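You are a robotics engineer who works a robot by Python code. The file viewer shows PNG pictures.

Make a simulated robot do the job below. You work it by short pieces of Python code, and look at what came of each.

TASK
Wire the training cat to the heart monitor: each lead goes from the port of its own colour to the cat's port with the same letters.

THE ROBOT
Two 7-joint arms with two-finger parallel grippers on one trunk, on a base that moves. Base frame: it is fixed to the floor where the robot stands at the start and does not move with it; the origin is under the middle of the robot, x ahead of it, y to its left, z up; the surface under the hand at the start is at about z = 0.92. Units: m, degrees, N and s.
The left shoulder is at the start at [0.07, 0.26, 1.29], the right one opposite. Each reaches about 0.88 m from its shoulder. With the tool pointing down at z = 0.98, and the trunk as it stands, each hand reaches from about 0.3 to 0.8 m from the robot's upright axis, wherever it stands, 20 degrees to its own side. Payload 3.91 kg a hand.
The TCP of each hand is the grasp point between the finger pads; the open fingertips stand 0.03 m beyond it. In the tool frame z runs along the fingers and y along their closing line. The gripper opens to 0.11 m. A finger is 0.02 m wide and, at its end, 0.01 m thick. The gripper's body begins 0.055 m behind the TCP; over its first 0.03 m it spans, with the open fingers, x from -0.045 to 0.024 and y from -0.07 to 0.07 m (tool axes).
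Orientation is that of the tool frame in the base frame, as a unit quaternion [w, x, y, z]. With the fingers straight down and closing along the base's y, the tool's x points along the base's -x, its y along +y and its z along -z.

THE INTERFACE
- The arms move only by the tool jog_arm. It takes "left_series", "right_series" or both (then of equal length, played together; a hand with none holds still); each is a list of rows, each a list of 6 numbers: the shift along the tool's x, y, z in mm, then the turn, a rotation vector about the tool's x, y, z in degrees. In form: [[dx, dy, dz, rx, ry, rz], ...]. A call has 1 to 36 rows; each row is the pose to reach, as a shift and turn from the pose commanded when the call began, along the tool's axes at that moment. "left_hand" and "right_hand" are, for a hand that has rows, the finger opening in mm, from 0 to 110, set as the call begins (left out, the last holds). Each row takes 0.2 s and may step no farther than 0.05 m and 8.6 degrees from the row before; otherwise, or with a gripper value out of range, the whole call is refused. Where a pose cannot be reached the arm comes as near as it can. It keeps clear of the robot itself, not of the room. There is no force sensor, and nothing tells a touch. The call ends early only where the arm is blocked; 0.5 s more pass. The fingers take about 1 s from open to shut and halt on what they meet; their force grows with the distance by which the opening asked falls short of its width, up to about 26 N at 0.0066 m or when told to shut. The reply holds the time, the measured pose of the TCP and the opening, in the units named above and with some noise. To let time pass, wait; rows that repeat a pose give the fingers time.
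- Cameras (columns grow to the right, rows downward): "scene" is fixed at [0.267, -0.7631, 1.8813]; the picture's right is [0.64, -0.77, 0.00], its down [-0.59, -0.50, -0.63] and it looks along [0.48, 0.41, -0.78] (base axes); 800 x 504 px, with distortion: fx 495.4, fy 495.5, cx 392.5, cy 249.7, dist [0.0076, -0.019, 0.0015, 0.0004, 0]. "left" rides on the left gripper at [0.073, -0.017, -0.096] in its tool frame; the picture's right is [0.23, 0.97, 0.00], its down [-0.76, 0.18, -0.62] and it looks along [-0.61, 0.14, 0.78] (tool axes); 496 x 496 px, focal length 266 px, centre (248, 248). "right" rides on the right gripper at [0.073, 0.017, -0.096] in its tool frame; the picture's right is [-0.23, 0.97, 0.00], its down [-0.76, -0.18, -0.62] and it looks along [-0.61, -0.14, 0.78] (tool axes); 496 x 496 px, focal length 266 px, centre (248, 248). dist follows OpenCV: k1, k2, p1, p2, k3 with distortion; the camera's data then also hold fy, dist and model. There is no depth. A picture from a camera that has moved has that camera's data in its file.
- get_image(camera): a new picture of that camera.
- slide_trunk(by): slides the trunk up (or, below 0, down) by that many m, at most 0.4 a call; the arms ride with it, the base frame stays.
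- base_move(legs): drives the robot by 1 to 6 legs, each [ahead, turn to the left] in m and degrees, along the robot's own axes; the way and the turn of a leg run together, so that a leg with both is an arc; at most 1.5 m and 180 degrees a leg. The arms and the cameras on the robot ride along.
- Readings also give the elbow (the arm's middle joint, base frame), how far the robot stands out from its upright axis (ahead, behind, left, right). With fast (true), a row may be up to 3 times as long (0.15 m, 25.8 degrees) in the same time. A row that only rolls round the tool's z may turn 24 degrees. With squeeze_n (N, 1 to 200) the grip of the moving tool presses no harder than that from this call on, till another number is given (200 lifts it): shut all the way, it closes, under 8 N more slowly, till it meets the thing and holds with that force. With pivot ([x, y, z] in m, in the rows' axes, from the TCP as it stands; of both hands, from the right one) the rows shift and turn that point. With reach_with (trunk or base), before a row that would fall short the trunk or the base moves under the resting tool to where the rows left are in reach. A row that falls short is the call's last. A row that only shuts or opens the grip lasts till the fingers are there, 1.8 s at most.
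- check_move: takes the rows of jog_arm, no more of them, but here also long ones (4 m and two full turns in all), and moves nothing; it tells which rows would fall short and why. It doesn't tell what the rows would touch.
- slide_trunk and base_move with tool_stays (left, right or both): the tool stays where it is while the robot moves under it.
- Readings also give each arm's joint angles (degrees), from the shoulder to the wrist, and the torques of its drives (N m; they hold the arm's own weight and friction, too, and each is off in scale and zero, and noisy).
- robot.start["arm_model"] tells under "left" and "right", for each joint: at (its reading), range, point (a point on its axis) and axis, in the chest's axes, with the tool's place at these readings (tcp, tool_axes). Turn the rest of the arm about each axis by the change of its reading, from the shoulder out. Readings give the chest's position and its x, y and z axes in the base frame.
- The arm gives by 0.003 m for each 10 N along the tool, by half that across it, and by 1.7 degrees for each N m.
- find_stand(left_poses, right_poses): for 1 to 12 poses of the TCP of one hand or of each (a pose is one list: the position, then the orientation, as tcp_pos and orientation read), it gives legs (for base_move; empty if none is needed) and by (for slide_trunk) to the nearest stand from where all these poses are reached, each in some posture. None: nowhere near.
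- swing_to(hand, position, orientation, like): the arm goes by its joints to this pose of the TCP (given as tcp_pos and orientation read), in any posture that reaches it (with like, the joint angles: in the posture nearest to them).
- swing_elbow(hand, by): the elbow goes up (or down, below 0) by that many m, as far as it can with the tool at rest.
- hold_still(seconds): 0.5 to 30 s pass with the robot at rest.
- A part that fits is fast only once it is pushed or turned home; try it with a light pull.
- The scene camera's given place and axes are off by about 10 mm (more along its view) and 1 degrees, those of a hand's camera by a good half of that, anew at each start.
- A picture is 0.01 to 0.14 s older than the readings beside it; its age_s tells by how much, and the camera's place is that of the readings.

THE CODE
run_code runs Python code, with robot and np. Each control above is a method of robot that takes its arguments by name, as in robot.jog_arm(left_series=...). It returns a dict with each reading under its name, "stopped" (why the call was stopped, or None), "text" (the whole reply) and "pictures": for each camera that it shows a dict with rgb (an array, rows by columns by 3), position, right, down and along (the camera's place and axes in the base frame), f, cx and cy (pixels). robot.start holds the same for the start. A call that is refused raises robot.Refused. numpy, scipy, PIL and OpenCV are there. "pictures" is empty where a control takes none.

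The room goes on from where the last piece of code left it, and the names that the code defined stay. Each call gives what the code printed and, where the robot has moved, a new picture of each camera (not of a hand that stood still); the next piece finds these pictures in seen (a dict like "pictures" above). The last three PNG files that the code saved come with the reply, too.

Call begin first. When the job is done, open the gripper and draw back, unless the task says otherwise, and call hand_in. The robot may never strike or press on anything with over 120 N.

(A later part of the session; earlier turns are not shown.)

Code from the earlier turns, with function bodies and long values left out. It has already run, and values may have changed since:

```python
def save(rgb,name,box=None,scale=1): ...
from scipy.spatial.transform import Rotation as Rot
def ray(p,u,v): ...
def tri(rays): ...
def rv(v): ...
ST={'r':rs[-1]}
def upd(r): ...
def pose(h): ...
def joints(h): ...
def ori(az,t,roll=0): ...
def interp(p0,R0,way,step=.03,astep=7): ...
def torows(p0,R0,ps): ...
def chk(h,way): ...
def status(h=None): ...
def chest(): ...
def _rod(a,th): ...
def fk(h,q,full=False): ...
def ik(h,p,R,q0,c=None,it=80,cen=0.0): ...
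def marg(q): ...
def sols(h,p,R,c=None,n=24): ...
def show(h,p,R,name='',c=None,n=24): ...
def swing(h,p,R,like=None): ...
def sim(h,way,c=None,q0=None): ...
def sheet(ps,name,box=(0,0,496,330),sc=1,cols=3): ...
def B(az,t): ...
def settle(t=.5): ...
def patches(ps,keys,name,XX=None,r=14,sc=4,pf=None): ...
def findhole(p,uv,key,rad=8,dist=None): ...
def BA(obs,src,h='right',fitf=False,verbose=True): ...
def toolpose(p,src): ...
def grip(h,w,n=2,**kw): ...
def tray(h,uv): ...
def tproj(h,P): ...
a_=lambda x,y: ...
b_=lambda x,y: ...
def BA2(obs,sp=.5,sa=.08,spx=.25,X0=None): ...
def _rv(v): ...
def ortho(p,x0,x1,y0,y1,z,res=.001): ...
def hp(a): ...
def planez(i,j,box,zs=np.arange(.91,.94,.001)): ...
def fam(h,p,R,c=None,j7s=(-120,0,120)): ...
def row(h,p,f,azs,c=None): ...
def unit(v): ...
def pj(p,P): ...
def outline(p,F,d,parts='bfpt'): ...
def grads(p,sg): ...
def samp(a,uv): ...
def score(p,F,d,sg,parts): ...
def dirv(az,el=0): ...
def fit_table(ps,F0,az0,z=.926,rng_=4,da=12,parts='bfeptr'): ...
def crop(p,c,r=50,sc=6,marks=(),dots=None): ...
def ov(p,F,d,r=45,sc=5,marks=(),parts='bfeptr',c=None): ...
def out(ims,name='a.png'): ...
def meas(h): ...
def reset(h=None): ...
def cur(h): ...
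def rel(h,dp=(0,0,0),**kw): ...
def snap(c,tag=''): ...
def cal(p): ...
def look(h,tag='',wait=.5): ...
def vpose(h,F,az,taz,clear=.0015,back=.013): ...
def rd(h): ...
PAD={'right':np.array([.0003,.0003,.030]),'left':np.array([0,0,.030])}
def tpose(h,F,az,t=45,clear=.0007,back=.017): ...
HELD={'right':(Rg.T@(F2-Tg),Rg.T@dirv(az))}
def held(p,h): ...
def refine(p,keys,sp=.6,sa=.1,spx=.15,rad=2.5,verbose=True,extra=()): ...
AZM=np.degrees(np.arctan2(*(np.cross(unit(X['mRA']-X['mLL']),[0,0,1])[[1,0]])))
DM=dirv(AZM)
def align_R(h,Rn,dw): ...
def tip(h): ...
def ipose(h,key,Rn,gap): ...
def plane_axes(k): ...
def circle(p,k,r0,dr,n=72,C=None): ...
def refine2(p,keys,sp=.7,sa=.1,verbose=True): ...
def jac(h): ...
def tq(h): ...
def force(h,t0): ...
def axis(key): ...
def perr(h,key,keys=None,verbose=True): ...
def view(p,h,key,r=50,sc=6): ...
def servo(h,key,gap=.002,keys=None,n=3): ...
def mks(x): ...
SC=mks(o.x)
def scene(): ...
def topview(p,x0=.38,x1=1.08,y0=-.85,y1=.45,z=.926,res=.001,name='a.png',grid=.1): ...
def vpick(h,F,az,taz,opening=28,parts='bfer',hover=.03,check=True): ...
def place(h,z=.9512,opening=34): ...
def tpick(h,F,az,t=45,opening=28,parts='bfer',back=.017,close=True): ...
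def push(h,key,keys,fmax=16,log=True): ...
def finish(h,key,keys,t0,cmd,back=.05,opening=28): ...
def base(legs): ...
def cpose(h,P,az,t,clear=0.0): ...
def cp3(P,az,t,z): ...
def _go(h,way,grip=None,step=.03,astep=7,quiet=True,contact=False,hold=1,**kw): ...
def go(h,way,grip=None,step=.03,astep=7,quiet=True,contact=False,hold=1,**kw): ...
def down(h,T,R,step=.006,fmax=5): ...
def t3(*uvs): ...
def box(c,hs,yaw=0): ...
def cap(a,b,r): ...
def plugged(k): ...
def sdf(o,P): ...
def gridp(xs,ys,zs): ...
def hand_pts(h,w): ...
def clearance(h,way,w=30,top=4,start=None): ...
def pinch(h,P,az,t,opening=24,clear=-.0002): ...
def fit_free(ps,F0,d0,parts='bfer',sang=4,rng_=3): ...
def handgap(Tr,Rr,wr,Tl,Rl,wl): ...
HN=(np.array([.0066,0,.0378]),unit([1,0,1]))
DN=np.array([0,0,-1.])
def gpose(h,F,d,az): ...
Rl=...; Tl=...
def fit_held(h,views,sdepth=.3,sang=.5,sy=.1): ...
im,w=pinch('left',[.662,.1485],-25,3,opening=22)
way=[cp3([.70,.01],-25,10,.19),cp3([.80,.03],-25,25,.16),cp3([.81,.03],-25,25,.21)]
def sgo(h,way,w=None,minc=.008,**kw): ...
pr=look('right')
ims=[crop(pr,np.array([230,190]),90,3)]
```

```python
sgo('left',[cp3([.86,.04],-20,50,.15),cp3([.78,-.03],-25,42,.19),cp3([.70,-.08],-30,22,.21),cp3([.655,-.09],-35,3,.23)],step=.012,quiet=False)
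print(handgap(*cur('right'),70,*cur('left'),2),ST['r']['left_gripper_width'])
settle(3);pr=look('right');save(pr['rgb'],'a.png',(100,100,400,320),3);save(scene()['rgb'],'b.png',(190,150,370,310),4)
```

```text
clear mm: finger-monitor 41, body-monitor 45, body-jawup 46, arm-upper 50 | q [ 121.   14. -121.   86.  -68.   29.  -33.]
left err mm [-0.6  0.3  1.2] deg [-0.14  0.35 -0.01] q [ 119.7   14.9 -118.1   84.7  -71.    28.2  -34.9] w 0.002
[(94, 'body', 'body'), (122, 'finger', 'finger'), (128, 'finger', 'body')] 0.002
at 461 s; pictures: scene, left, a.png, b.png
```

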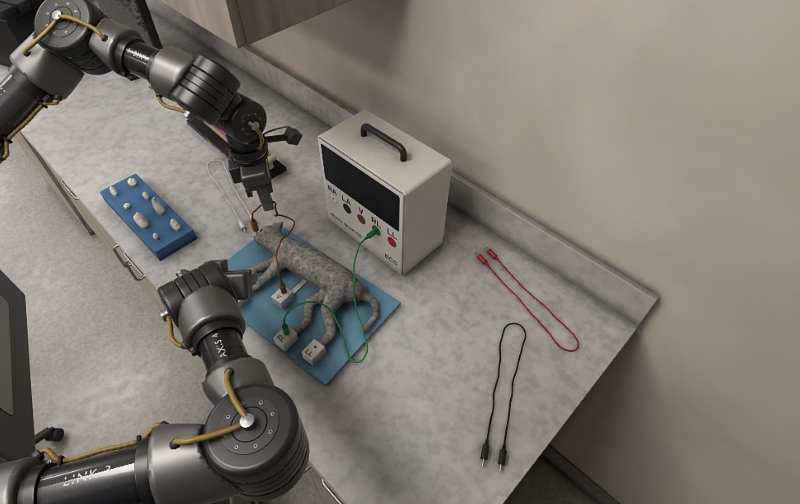

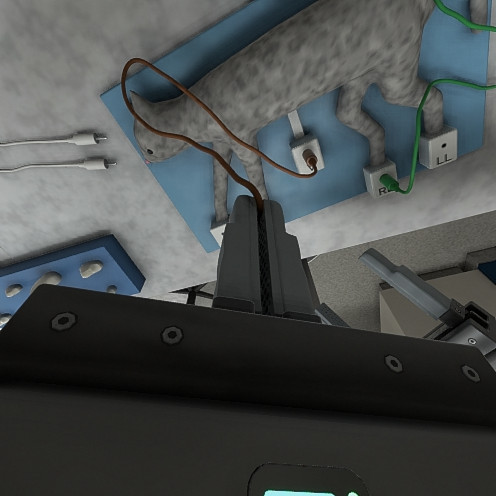

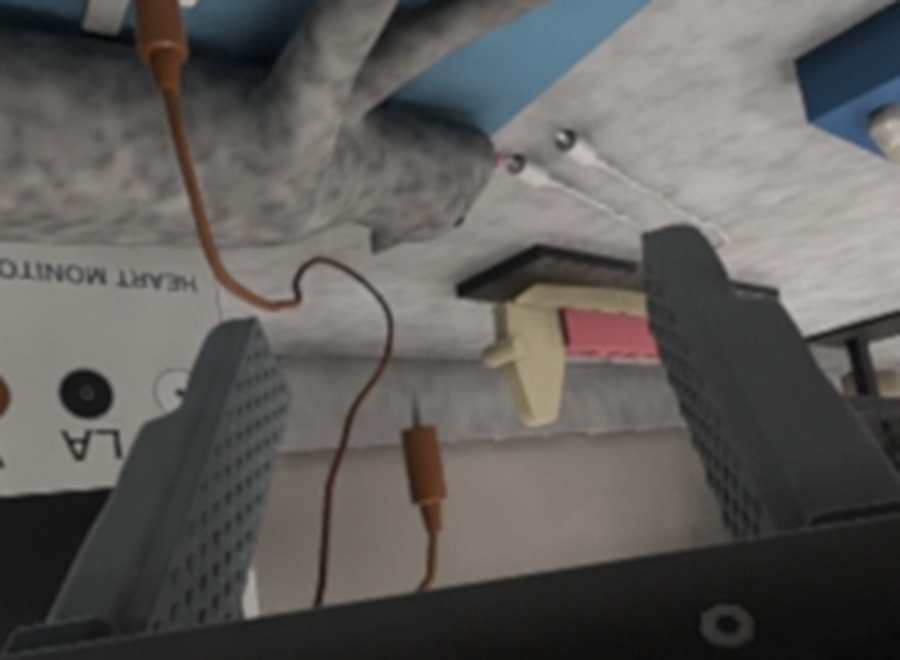

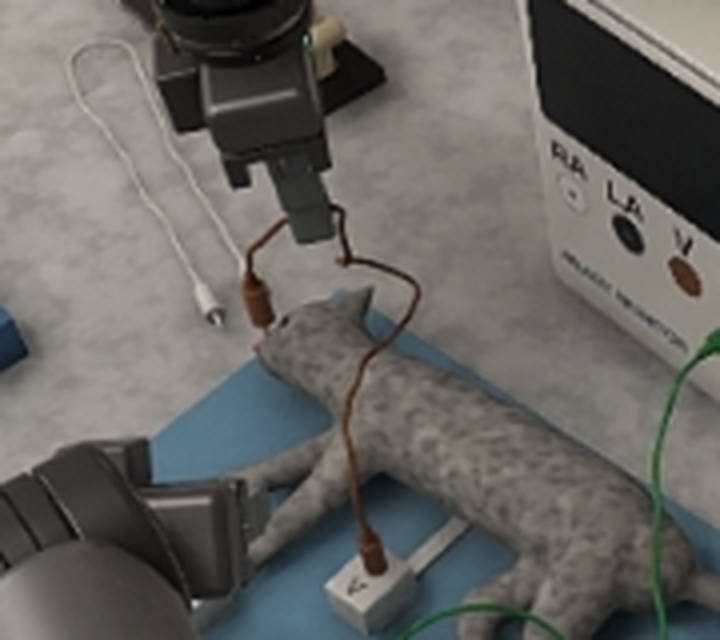

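```python
Fh,e=tri([ray(pr,100+419/3-.5,100+429/3-.5),ray(SC,190+263/4-.5,150+321/4-.5)]);print(Fh,e)
def hang_views(h,Fh,azs,az0,dist=.055):
    o='left' if h=='right' else 'right';ps=[]
    for az in azs:
        T,R=gpose(h,Fh,DN,az);T=T-dirv(az)*dist
        way=[(gpose(h,Fh,DN,az0)[0]-dirv(az0)*(dist+.005),ori(az0,45)),(T,R)]
        g=handgap(T,R,70,*cur(o),2) if h=='right' else handgap(*cur(o),2,T,R,70);print(g)
        if g[0][0]<12:raise RuntimeError('hands too near')
        sgo(h,way,grip=70,step=.02);ps.append(look(h))
    return ps
ps=hang_views('right',Fh,(22,68),45)
Fh,dh=fit_free(ps,Fh,DN,sang=3,rng_=4.5);print(Fh,dh)
out([ov(q,Fh,dh,r=50,sc=5) for q in ps])
T,R=gpose('right',Fh,dh,45);print(handgap(T,R,34,*cur('left'),2))
```

```text
[ 0.6323 -0.0727  1.0906] [0.0006971197177064264, 0.0006971197177065476]
[(41, 'body', 'body'), (68, 'finger', 'finger'), (79, 'body', 'finger')]
clear mm: finger-pcV 86, finger-pcRL 102, finger-hlegs 118, finger-body 120 | q [ 98.   1. -96. 109. -60. -35. 149.]
[(32, 'body', 'body'), (49, 'finger', 'finger'), (52, 'body', 'finger')]
clear mm: finger-pcV 89, finger-body 103, cam-pcRL 113, finger-flegs 129 | q [ 94.  12. -96.  87. -40.  13.  82.]
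[ 0.6336 -0.071   1.09  ] [ 0.0099  0.0156 -0.9998]
[(4, 'body', 'body'), (12, 'body', 'finger'), (21, 'finger', 'finger')]
at 467 s; pictures: scene, right, a.png
```

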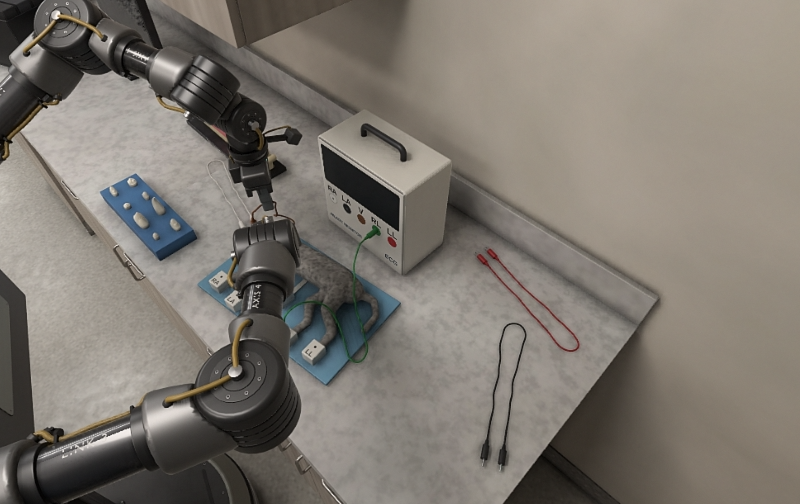

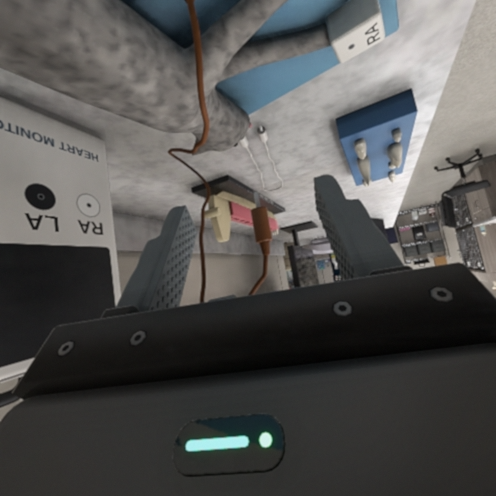

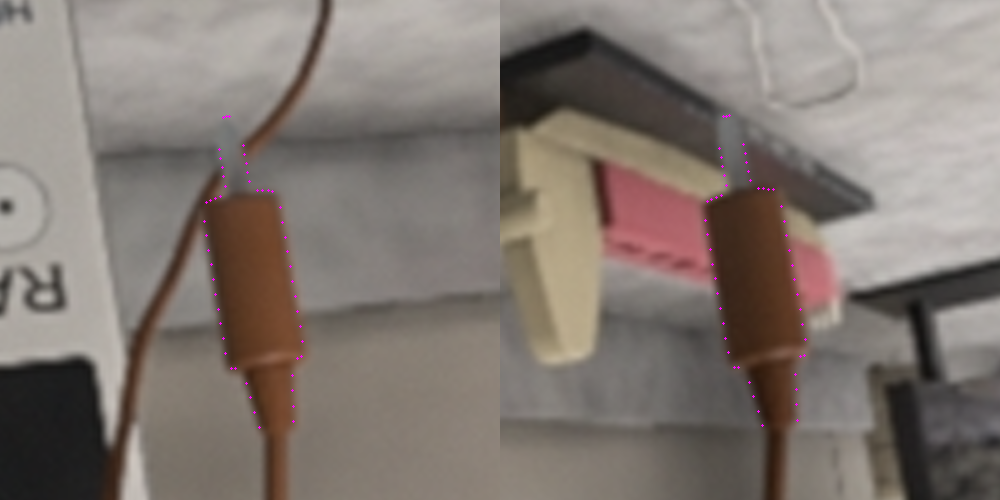

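```python
T,R=gpose('right',Fh,DN,45);sgo('right',(T-dirv(45)*.09,R),step=.02)
wl=[cp3([.66,-.07],5,0,.22),cp3([.66,-.06],40,0,.21)]
print([handgap(*cur('right'),70,*w_,2) for w_ in wl]);sgo('left',wl,step=.01,astep=5,quiet=False);settle(3)
Pp=cur('left')[0]+cur('left')[1]@(PAD['left']+[-.0097,0,0])
Fh=np.array([*(Pp-dirv(40)*.0287)[:2],Pp[2]-.06]);print(Fh)
ps=hang_views('right',Fh,(20,65),42)
out([ov(q,Fh,DN,r=60,sc=4) for q in ps],'b.png')
Fh,dh=fit_free(ps,Fh,DN,sang=3,rng_=6);print(Fh,dh)
out([ov(q,Fh,dh,r=50,sc=5) for q in ps])
T,R=gpose('right',Fh,dh,42);print(handgap(T,R,34,*cur('left'),2))
```

```text
clear mm: finger-pcV 88, finger-body 108, cam-pcRL 114, finger-pcRL 119 | q [ 94.  17. -94. 110. -45. -16. 111.]
[[(73, 'body', 'body'), (100, 'finger', 'finger'), (104, 'finger', 'body')], [(105, 'body', 'body'), (110, 'finger', 'finger'), (125, 'finger', 'body')]]
clear mm: arm-upper 35, wrist-upper 37, arm-uphandle 88, cam-monitor 108 | q [ 121.   18. -124.   88.  -67.   30.   39.]
left err mm [ 0.2 -0.2  0.7] deg [ 0.22 -0.28  0.  ] q [ 117.9   19.3 -119.    87.2  -72.5   26.8   37.3] w 0.002
[ 0.6382 -0.0785  1.0703]
[(67, 'body', 'body'), (84, 'finger', 'finger'), (102, 'body', 'finger')]
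clear mm: finger-pcV 68, finger-body 103, finger-flegs 108, cam-pcRL 109 | q [ 95.   1. -96. 108. -61. -38. 148.]
[(63, 'body', 'body'), (82, 'finger', 'finger'), (98, 'finger', 'body')]
clear mm: finger-pcV 68, finger-body 84, cam-pcRL 93, finger-flegs 108 | q [ 91.  13. -96.  88. -40.   9.  83.]
[ 0.639  -0.0795  1.0687] [ 0.0101  0.0032 -0.9999]
[(45, 'body', 'body'), (46, 'finger', 'finger'), (56, 'body', 'finger')]
at 482 s; pictures: scene, right, left, b.png, a.png
```

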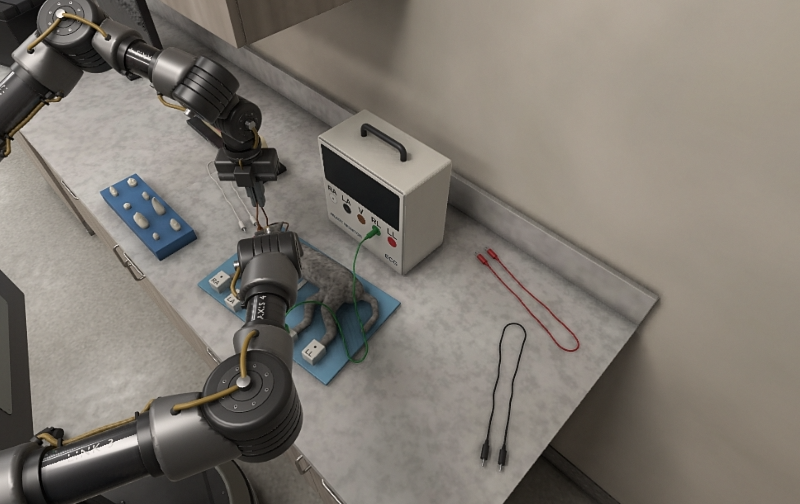

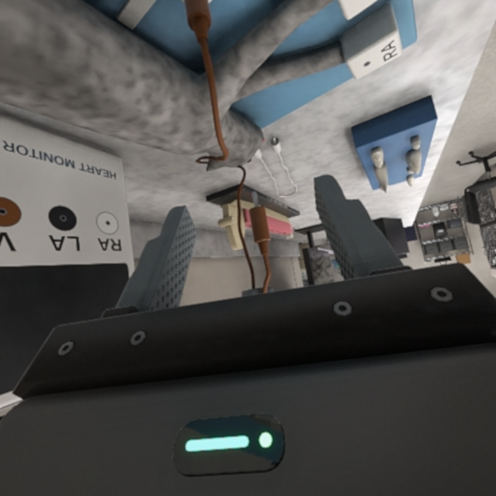

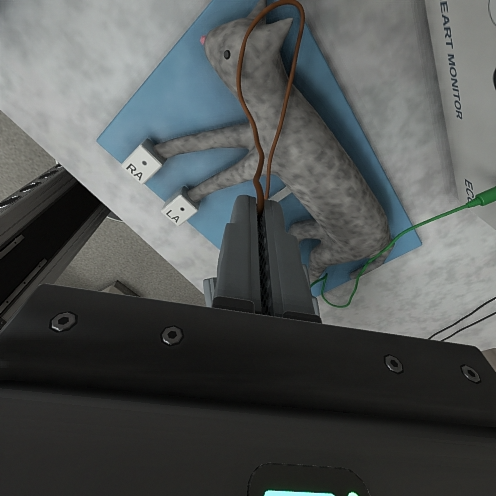

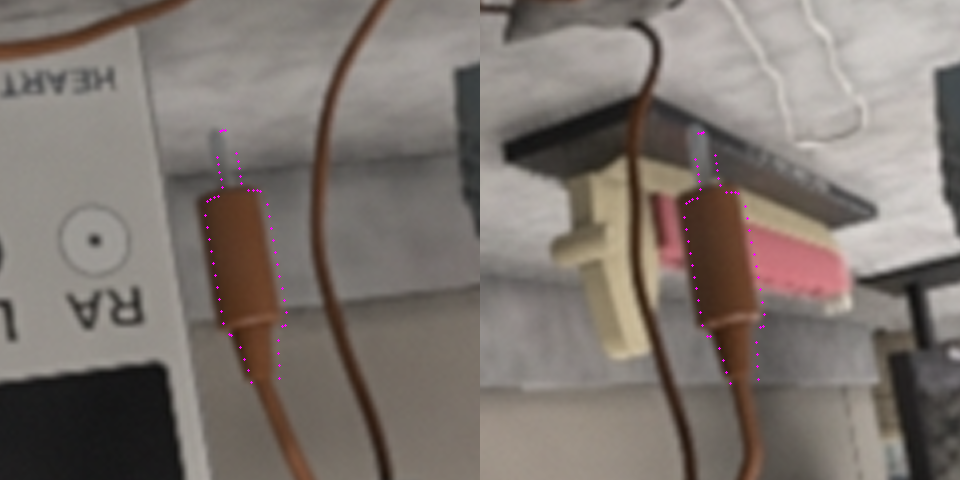

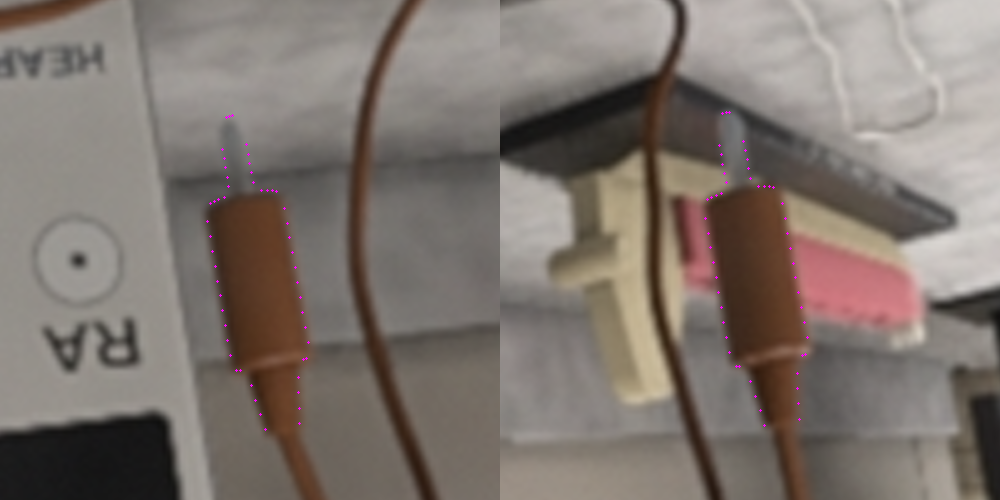

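```python
def gpose(h,F,d,az):
    Rn=ori(az,45);a=Rn@HN[1];ax=np.cross(a,d);R=Rot.from_rotvec(ax).as_matrix()@Rn;return F-R@(HN[0]+.001*unit([1,0,-1])+.001*HN[1]),R
def take(h,Fh,dh,az):
    T,R=gpose(h,Fh,dh,az)
    sgo(h,[(T-dirv(az)*.045,R),(T-dirv(az)*.015,R),(T,R)],grip=34,step=.012)
    p=look(h);ims=[ov(p,Fh,dh,r=50,sc=4)]
    HELD[h]=(p['R'].T@(Fh-p['T']),p['R'].T@dh)
    grip(h,16,4);w=grip(h,0,6);print('width',w);p=look(h);HELD[h]=fit_held(h,[(p,p,'hft')]);ims.append(ov(p,*held(p,h),r=50,sc=4));print(HELD[h]);return w,ims
w,ims=take('right',Fh,dh,42)
if .010<w<.013:
    grip('left',30,4);Tl,Rl=cur('left')
    sgo('left',[(Tl+[0,.01,.012],Rl),(Tl+[-.01,.08,.015],B(10,5)),([.60,.12,1.15],B(-35,40)),([.585,.07,1.075],B(-65,75))],grip=90,step=.02)
    print(handgap(*cur('right'),12,*cur('left'),90))
    pr=refine2(look('right'),['cLA','cRA','mV','mLA','mRA']);pl=refine2(look('left',wait=0),['mV','mLA','mRA','mLL','cLL'])
    HELD['right']=fit_held('right',[(pr,pr,'hft'),(pr,pl,'hfptr')],sdepth=2,sang=2);print(HELD)
    ims+=[ov(pr,*held(pr,'right'),r=40,sc=5),ov(pl,*held(pr,'right'),r=40,sc=5)]
out(ims)
```

```text
clear mm: finger-pcV 69, finger-body 79, cam-pcRL 92, finger-flegs 108 | q [ 89.   4. -94.  92. -43. -17. 106.]
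width 0.0118
held fit [-0.74 -0.    0.09 -0.17]
(array([0.0077, 0.    , 0.0373]), array([ 0.7082, -0.    ,  0.706 ]))
clear mm: arm-upper 31, wrist-upper 33, arm-uphandle 78, body-tray 82 | q [  76.   79. -121.  131.   23.   -8. -119.]
Traceback (most recent call last):
  File "code75", line 13, in <module>
    sgo('left',[(Tl+[0,.01,.012],Rl),(Tl+[-.01,.08,.015],B(10,5)),([.60,.12,1.15],B(-35,40)),([.585,.07,1.075],B(-65,75))],grip=90,step=.02)
    ~~~^^^^^^^^^^^^^^^^^^^^^^^^^^^^^^^^^^^^^^^^^^^^^^^^^^^^^^^^^^^^^^^^^^^^^^^^^^^^^^^^^^^^^^^^^^^^^^^^^^^^^^^^^^^^^^^^^^^^^^^^^^^^^^^^^^^^^
  File "code71", line 7, in sgo
    if e>2: raise RuntimeError('out of reach %s %s %s'%(q,m,e))
            ^^^^^^^^^^^^^^^^^^^^^^^^^^^^^^^^^^^^^^^^^^^^^^^^^^^
RuntimeError: out of reach [  73.   79. -117.  131.   21.   -8. -119.] 1 5.4
at 490 s; pictures: scene, right, left
```

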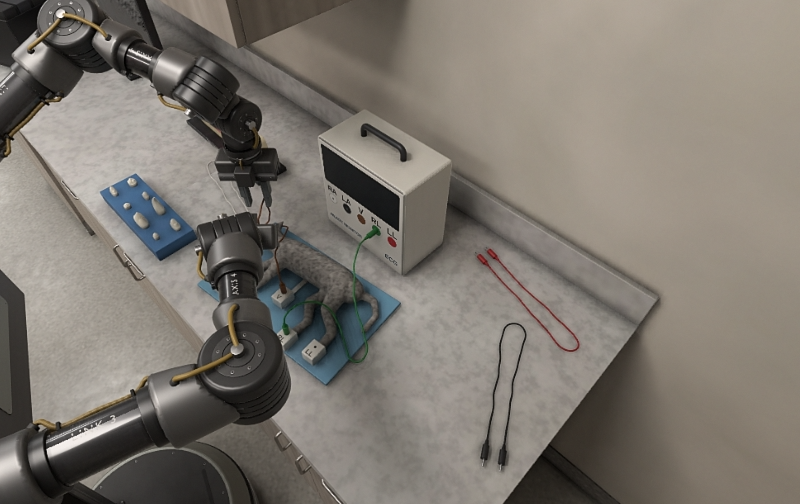

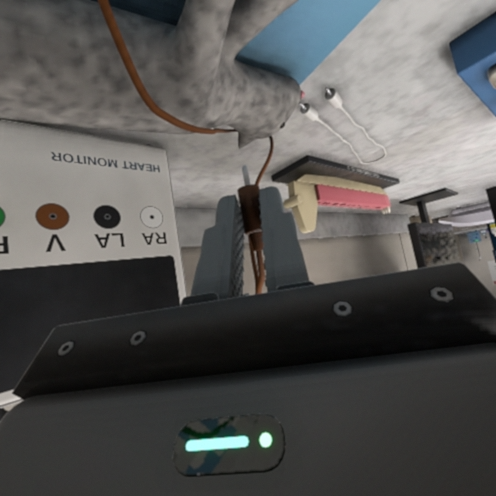

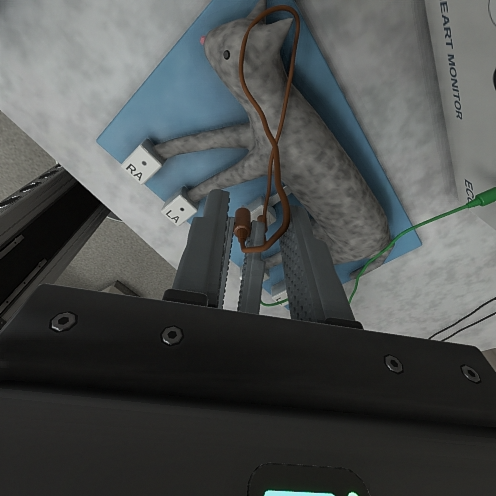

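```python
wl=[(Tl+[-.01,.0,.025],Rl),(Tl+[-.01,.08,.025],B(0,3)),([.64,.08,1.16],B(-55,25)),([.63,.07,1.11],B(-75,55)),([.625,.07,1.075],B(-80,75))]
print(sim('left',wl),[handgap(*cur('right'),12,*w_,90)[0] for w_ in wl])
sgo('left',wl[:2],step=.015);sgo('left',wl[2:],grip=90,step=.02)
pr=refine2(look('right'),['cLA','cRA','mV','mLA','mRA']);pl=refine2(look('left',wait=0),['mV','mLA','mRA','mLL','cLL','cLA'])
HELD['right']=fit_held('right',[(pr,pr,'hft'),(pr,pl,'hfptr')],sdepth=2,sang=2);print(HELD)
out([ov(pr,*held(pr,'right'),r=40,sc=6),ov(pl,*held(pr,'right'),r=40,sc=6)])
```

```text
(array([  73.,   77., -106.,  116.,    7.,   17., -114.]), 15, np.float64(0.0)) [(48, 'body', 'finger'), (66, 'body', 'finger'), (88, 'body', 'finger'), (101, 'finger', 'finger'), (107, 'finger', 'finger')]
clear mm: arm-upper 35, wrist-upper 37, arm-uphandle 77, body-monitor 127 | q [ 129.   29. -129.  103.  -65.   26.    0.]
clear mm: wrist-upper 58, arm-upper 60, arm-uphandle 77, finger-head 83 | q [  76.   77. -110.  115.    8.   17. -113.]
refine right [ 0.2   0.37 -0.11  0.04  0.    0.02] {'mV': 0.03, 'mLA': 0.03, 'mRA': 0.05}
refine left [-0.59 -0.07 -0.21  0.03 -0.21  0.11] {'mV': 0.04, 'mLA': 0.04, 'mRA': 0.07, 'mLL': 0.12, 'cLL': 0.08, 'cLA': 0.09}
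held fit [-0.11  0.11 -0.41 -0.72]
{'right': (array([0.0079, 0.0002, 0.037 ]), array([ 0.717 , -0.    ,  0.6971]))}
at 497 s; pictures: scene, left, a.png
```

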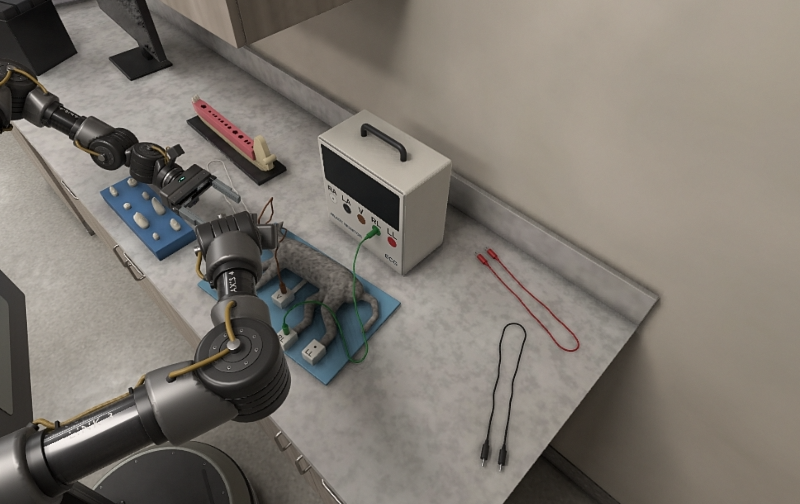

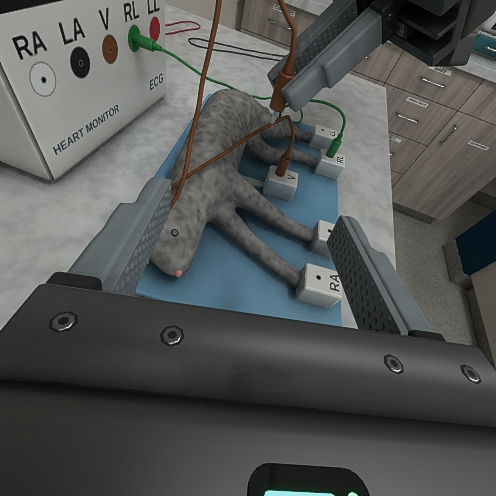

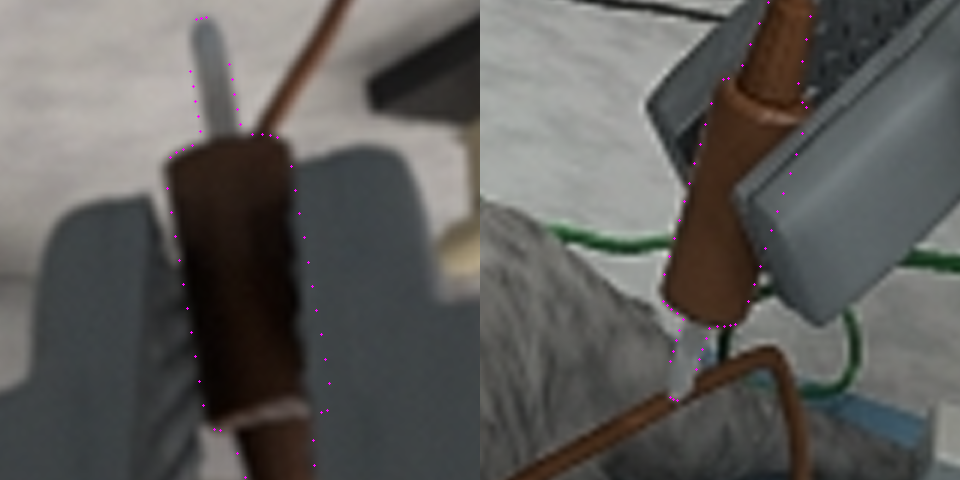

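```python
sgo('left',([.60,.12,1.13],B(-75,55)),step=.02)
b4=cur('right')[0]
r=upd(robot.base_move(legs=[[0,25]],tool_stays='right'));print(r['stopped'],r['robot x, y, heading']);settle();reset();status();print(cur('right')[0]-b4)
T,R=ipose('right','mV',B(AZM,45),.006)
wr=[([.62,-.12,1.14],ori(40,45)),([.63,-.14,1.15],B(25,45)@rv([0,0,120])),([.66,-.16,1.15],B(10,45)@rv([0,0,60])),([.69,-.17,1.14],R),(T-DM*.05+[0,0,.03],R),(T-DM*.02,R)]
print(sim('right',wr+[(T,R)]));clearance('right',wr+[(T+DM*.02,R)],12,top=6)
```

```text
clear mm: finger-head 93, body-tray 94, wrist-tray 101, finger-cRA 111 | q [  97.   87. -104.  129.  -31.    7. -100.]
None [0.0518, -0.0231, 2.7]
left [0.4907 0.3341 1.1299] z [ 0.529 -0.625 -0.574] x [ 0.37  -0.439  0.819] w 0.0899 q [106.0, 86.8, -113.1, 129.1, -29.7, 6.6, -99.4] el [0.1472, 0.6189, 1.3129]
right [ 0.6232 -0.0948  1.0993] z [ 0.532  0.475 -0.701] x [-0.519 -0.47  -0.714] w 0.0118 q [91.0, 36.2, -94.6, 119.1, -49.4, -30.7, 122.9] el [0.471, -0.4615, 1.3128]
[ 0.0001 -0.0017 -0.0009]
(array([  96.,   19., -114.,   81.,  -52.,  -32.,  -25.]), 20, np.float64(0.0))
clear mm: finger-monitor 3, finger-pmRL 23, cam-monitor 23, finger-body 49, body-body 51, body-monitor 53 | q [  94.   18. -113.   75.  -50.  -30.  -29.]
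at 503 s; pictures: scene, left
```

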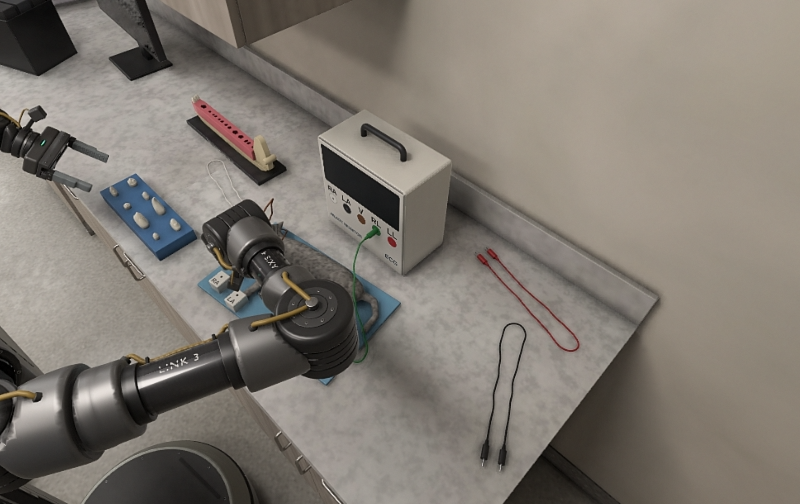

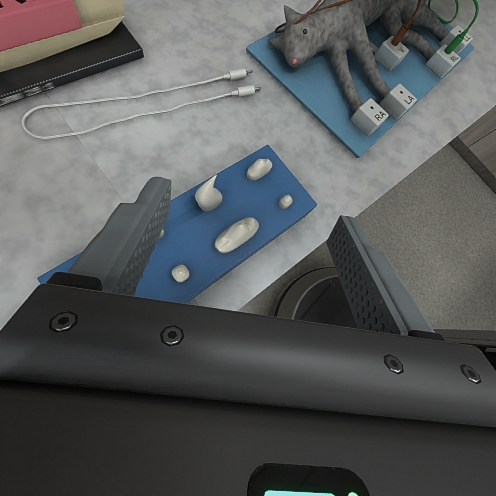

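```python
wr=[([.63,-.11,1.125],ori(40,45)),([.645,-.13,1.13],B(25,45)@rv([0,0,120])),([.68,-.15,1.125],B(10,45)@rv([0,0,60])),([.71,-.165,1.115],R),(T-DM*.05+[0,0,.03],R),(T-DM*.02,R)]
sgo('right',wr,step=.02,quiet=False)
p,dep,lat=perr('right','mV',['mRA','mLA','mV','mLL']);out([view(p,'right','mV',r=60,sc=5)])
```

```text
clear mm: finger-pmRL 29, finger-monitor 43, finger-body 49, body-body 51 | q [  97.   19. -116.   86.  -53.  -34.  -19.]
right err mm [ 0.2 -0.9  1.3] deg [ 0.11 -0.36 -0.14] q [  99.4   18.2 -120.6   86.5  -51.   -32.5  -16.6] w 0.0118
refine right [ 0.13  0.71 -0.35  0.04  0.   -0.02] {'mRA': 0.08, 'mLA': 0.03, 'mV': 0.07, 'mLL': 0.03}
depth -25.50 lateral [0.01 0.1  0.68] tilt [-0.01 -0.13  0.29]
at 510 s; pictures: scene, right, a.png
```

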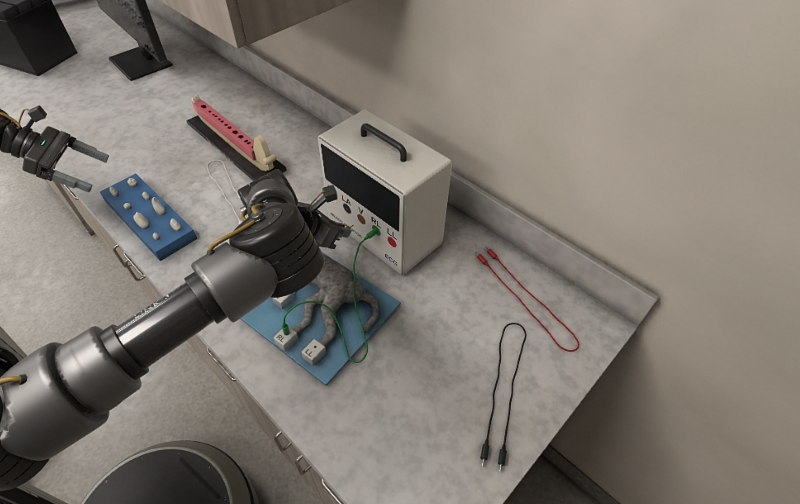

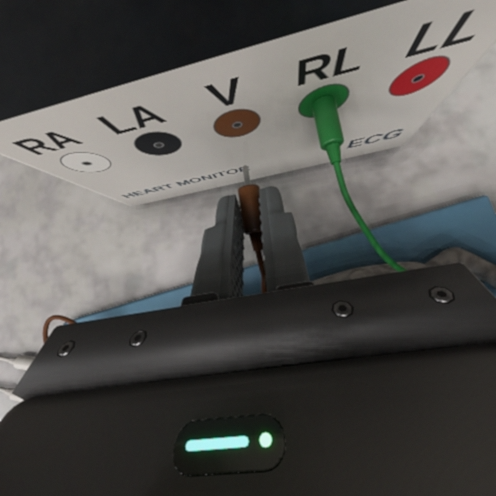

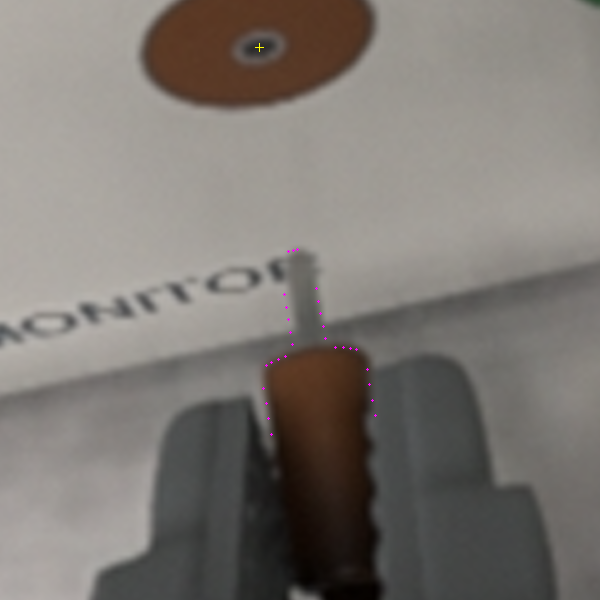

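```python
KM=['mRA','mLA','mV','mLL']
rel('right',-lat+DM*(-.008-dep),step=.008,contact=True)
p,dep,lat=perr('right','mV',KM);ims=[view(p,'right','mV',r=35,sc=8)]
rel('right',-lat+DM*(-.003-dep),step=.004,contact=True)
p,dep,lat=perr('right','mV',KM);ims.append(view(p,'right','mV',r=35,sc=8));out(ims)
```

```text
refine right [-0.07  0.84 -0.05  0.05 -0.   -0.03] {'mRA': 0.04, 'mLA': 0.04, 'mV': 0.06, 'mLL': 0.01}
depth -8.75 lateral [ 0.04  0.51 -0.16] tilt [-0.01 -0.13  0.27]
refine right [ 0.21  0.7  -0.67  0.07  0.   -0.02] {'mRA': 0.05, 'mLA': 0.07, 'mV': 0.02, 'mLL': 0.02}
depth -2.62 lateral [-0.01 -0.07 -0.52] tilt [-0.01 -0.12  0.28]
at 513 s; pictures: scene, right, a.png
```

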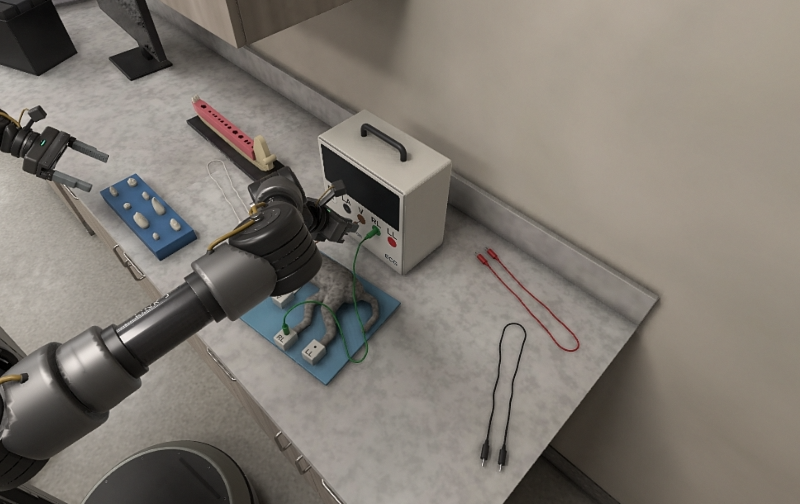

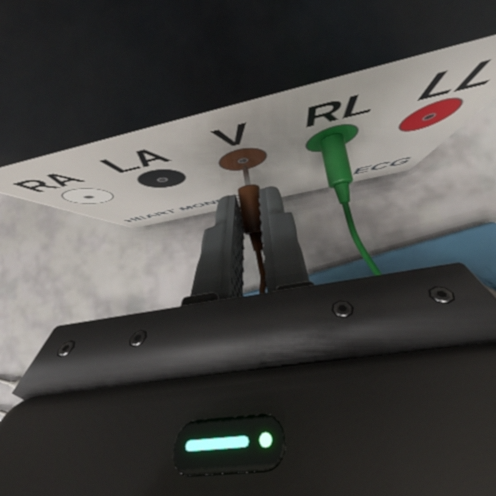

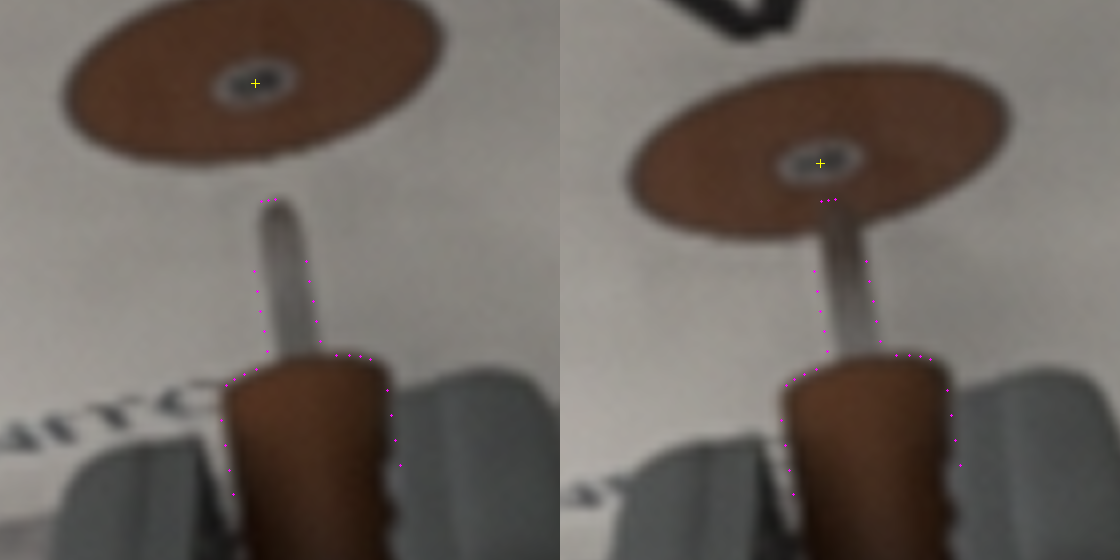

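```python
F_,d_=HELD['right'];HELD['right']=(F_+[0,.0001,0],unit(d_+[0,.025,0]))
p,dep,lat=servo('right','mV',gap=.0025,keys=KM,n=2)
KM2=['mRA','mLA','mLL']
ok,t0,cmd,dep,ims=push('right','mV',KM2)
print(ok,cmd,dep);out(ims[::2][:4]+ims[-1:],'b.png')
if ok:
    im=finish('right','mV',KM2,t0,cmd,back=.05);out([im]);plugged('mV')
```

```text
refine right [ 0.13  0.65 -0.82  0.07  0.   -0.02] {'mRA': 0.06, 'mLA': 0.07, 'mV': 0.01, 'mLL': 0.02}
depth -2.61 lateral [-0.04 -0.6  -0.42] tilt [-0.14 -1.56  0.29]
refine right [-0.08  1.02 -0.26  0.02  0.   -0.03] {'mRA': 0.11, 'mLA': 0.05, 'mV': 0.08, 'mLL': 0.03}
depth -3.13 lateral [0.02 0.25 0.39] tilt [-0.14 -1.57  0.26]
refine right [ 1.24  1.03  0.8   0.04 -0.02 -0.01] {'mRA': 0.04, 'mLA': 0.05, 'mV': 0.02, 'mLL': 0.0}
depth -1.98 lateral [-0.   -0.03 -0.16] tilt [-0.14 -1.57  0.32]
depth -1.96 lateral [-0.   -0.06 -0.14] tilt [-0.14 -1.56  0.32]
cmd 1.0 force [-0.3  0.3  0.3] depth 1.40 lateral [ 0.02  0.3  -0.46] tilt [-0.14 -1.58  0.31]
cmd 4.0 force [ 3.2  0.7 -2.9] depth 3.32 lateral [-0.01 -0.08  0.28] tilt [-0.14 -1.61  0.39]
cmd 7.0 force [ 4.5  0.4 -1.6] depth 4.85 lateral [-0.   -0.03  0.26] tilt [-0.14 -1.6   0.17]
cmd 10.0 force [ 6.  -0.5 -3. ] depth 8.10 lateral [-0.   -0.06  0.32] tilt [-0.14 -1.57  0.17]
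cmd 12.0 force [ 9.1  0.3 -1.9] depth 9.05 lateral [-0.01 -0.09  0.29] tilt [-0.14 -1.55 -0.21]
cmd 14.0 force [ 8.4 -0.1 -1.4] depth 9.88 lateral [-0.01 -0.1   0.28] tilt [-0.14 -1.55 -0.16]
cmd 16.0 force [13.1  0.1 -1.7] depth 12.22 lateral [-0.01 -0.13  0.27] tilt [-0.13 -1.52 -0.33]
cmd 18.0 force [ 8.8  0.2 -2. ] depth 14.01 lateral [-0.01 -0.15  0.2 ] tilt [-0.14 -1.55 -0.16]
cmd 20.0 force [12.9  0.1 -2.3] depth 14.20 lateral [-0.01 -0.15  0.22] tilt [-0.13 -1.51 -0.32]
True 0.02003857896021486 0.01420496013365591
cmd 0.0122 force [-3.2  0.4 -1.5] depth 14.13 lateral [-0.01 -0.19  0.29] tilt [-0.15 -1.68  0.33]
cmd 0.0143 force [ 0.2  0.1 -1.2] depth 14.19 lateral [-0.01 -0.2   0.25] tilt [-0.14 -1.59  0.19]
right err mm [-0.1  1.7 -0.6] deg [ 0.01 -0.   -0.09] q [ 102.9   18.6 -118.8   86.9  -54.2  -29.4  -16.4] w 0.0278
refine right [ 0.22  0.29  0.29  0.05 -0.01 -0.01] {'mRA': 0.12, 'mLA': 0.15, 'mLL': 0.02}
at 535 s; pictures: scene, right, b.png, a.png
```

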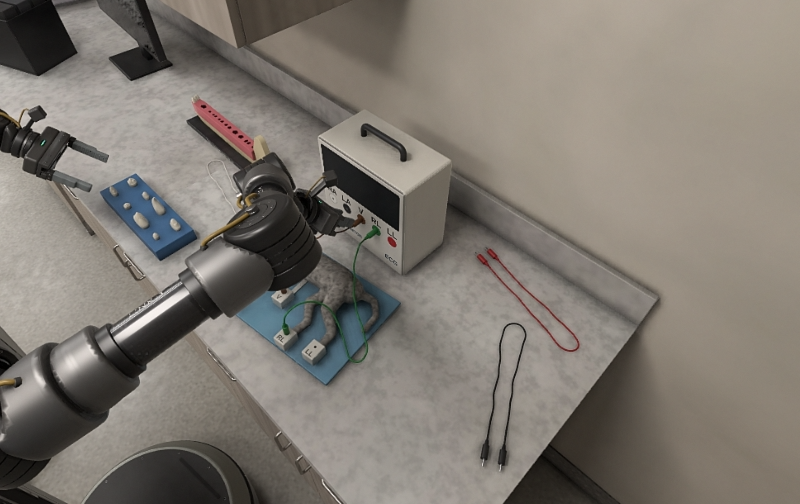

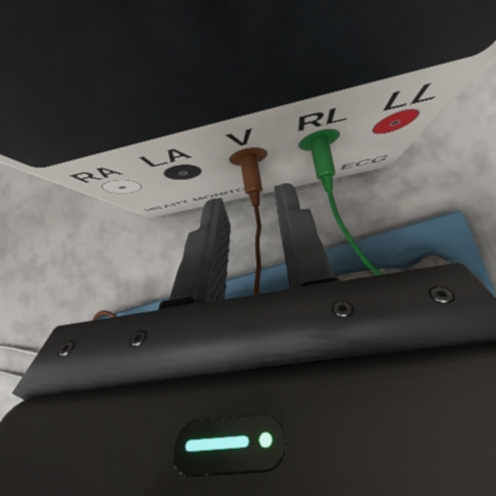

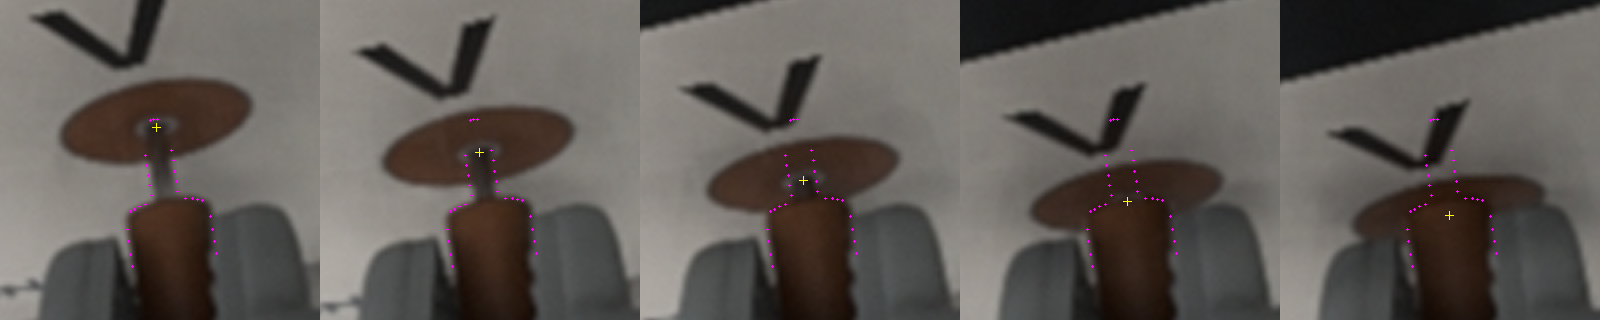

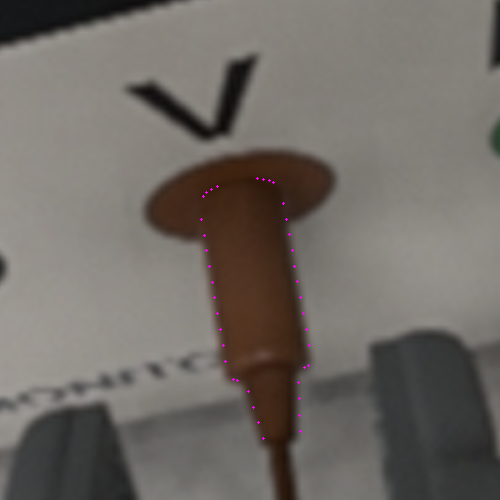

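```python
T,R=cur('right')
sgo('right',[(T+[-.03,0,.05],R),([.64,-.25,1.17],B(5,40)),([.60,-.36,1.17],B(25,35))],step=.025)
base([[0,-25]])
sgo('left',[([.66,.16,1.12],B(-90,35))],step=.02,grip=90)
p=look('left');topview(p,.62,.82,-.05,.2,res=.0003,name='a.png',grid=.02)
```

```text
clear mm: finger-pmV 38, finger-pmRL 43, finger-monitor 44, cam-monitor 72 | q [ 121.   67. -112.  122.  -59.   -6.  -57.]
None [0.056, -0.021, -22.3] [0.558, 0.284, 0.708, 0.67]
left [0.5999 0.1176 1.1306] z [ 0.212 -0.793 -0.571] x [ 0.149 -0.551  0.821] w 0.0899 q [105.1, 86.7, -112.7, 129.1, -29.4, 6.4, -99.6] el [0.4086, 0.5203, 1.315]
right [ 0.4054 -0.5588  1.1709] z [ 0.574  0.001 -0.819] x [ 0.819 -0.003  0.574] w 0.0278 q [122.5, 66.3, -115.4, 122.7, -57.8, -6.1, -56.3] el [0.0409, -0.658, 1.3951]
clear mm: arm-upper 95, wrist-upper 97, arm-uphandle 98, wrist-uphandle 100 | q [ 107.   74. -106.  108.  -59.   23. -117.]
at 543 s; pictures: scene, right, left, a.png
```

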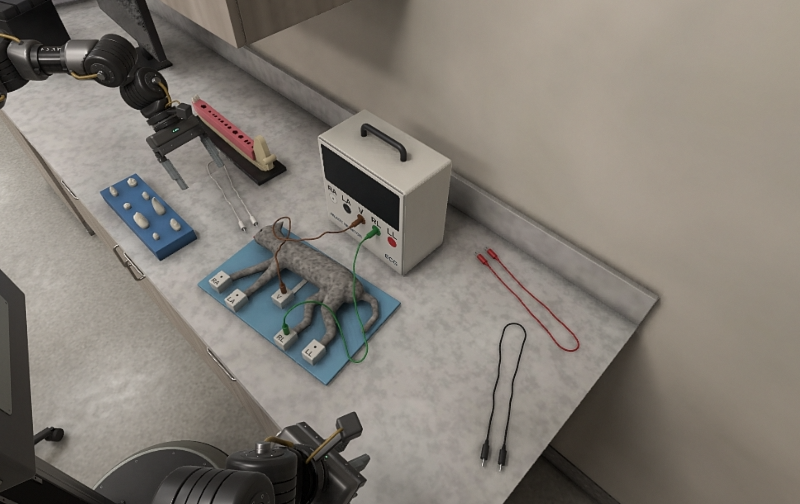

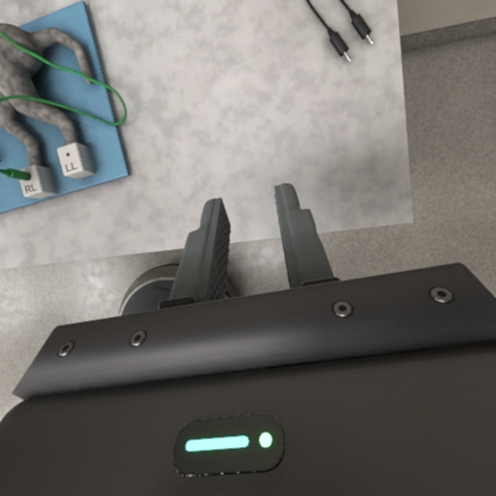

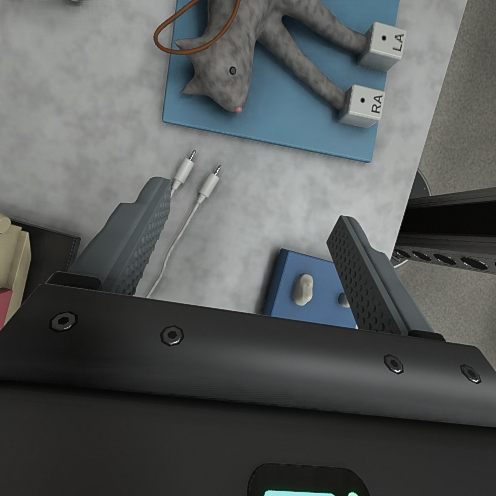

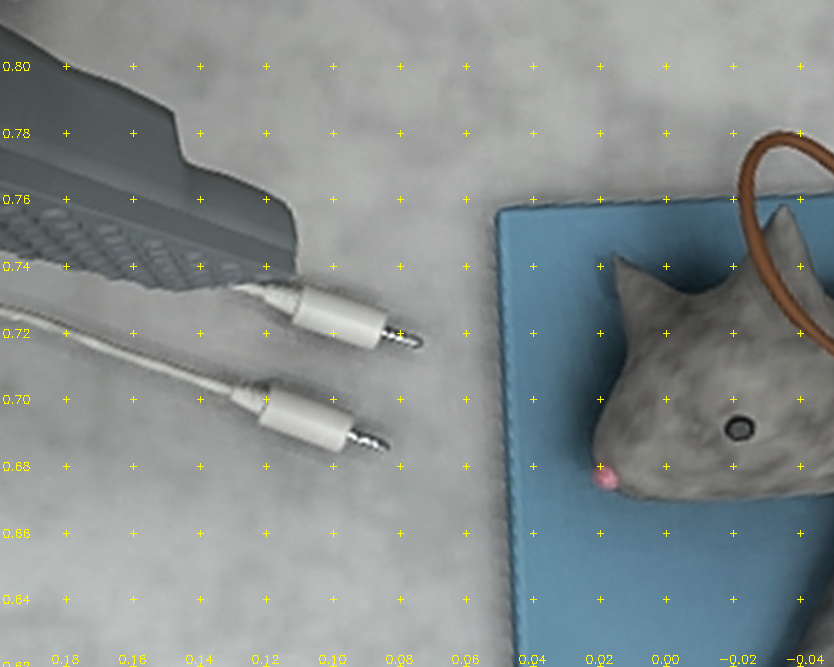

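```python
def tpick(h,F,az,t=45,opening=26,parts='bfer',back=.017,minc=.004):
    T,R=tpose(h,F,az,t,back=back)
    if clearance(h,[(T,R)],opening,start=(T+[0,0,.03],R))<minc:raise RuntimeError('too tight')
    sgo(h,[(T+[0,0,.06],R),(T+[0,0,.022],R)],grip=opening,step=.02)
    p=look(h);F2,az2,sc_=fit_table([p],F,az,rng_=2.7,da=6,parts=parts);print('fit',F2,round(az2,1),round(sc_,2),'moved',((F2-F)*1000).round(1))
    return p,F2,az2
def tgrab(h,p,F,az,t=45,back=.017):
    T,R=tpose(h,F,az,t,back=back);HELD.pop(h,None)
    go(h,(T+[0,0,.014],R),step=.01)
    if not down(h,T,R,step=.005):raise RuntimeError('touch')
    p2=look(h);HELD[h]=(p2['R'].T@(F+[0,0,.0004]-p2['T']),p2['R'].T@dirv(az))
    w=grip(h,0,6);print('width',w,'held',HELD[h]);ims=[ov(p2,F,dirv(az),r=50,sc=4)]
    rel(h,(0,0,.03),step=.012);p3=look(h);HELD[h]=fit_held(h,[(p3,p3,'hfpt')],sdepth=.1,sang=.1);ims.append(ov(p3,*held(p3,h),r=40,sc=5,parts='hfpt'))
    return w,ims
F,az,sc_=fit_table([p],[.721,.086],-108,rng_=2.7,da=6,parts='bfe');print(F,az,sc_)
p,F,az=tpick('left',F,az);out([ov(p,F,dirv(az),r=50,sc=7)])
```

```text
[0.7206 0.0867 0.926 ] -108.85318992080352 5.647585735780448
clear mm: body-jaw 18, finger-mat 30, body-jawbase 34, wrist-jaw 35 | q [  84.   51. -119.   67.  -33.   49. -144.]
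clear mm: body-jaw 18, finger-mat 38, body-jawup 41, wrist-jaw 47 | q [  86.   52. -116.   69.  -38.   48. -145.]
fit [0.7223 0.0864 0.926 ] -106.5 4.98 moved [ 1.7 -0.3  0. ]
at 546 s; pictures: scene, left, a.png
```

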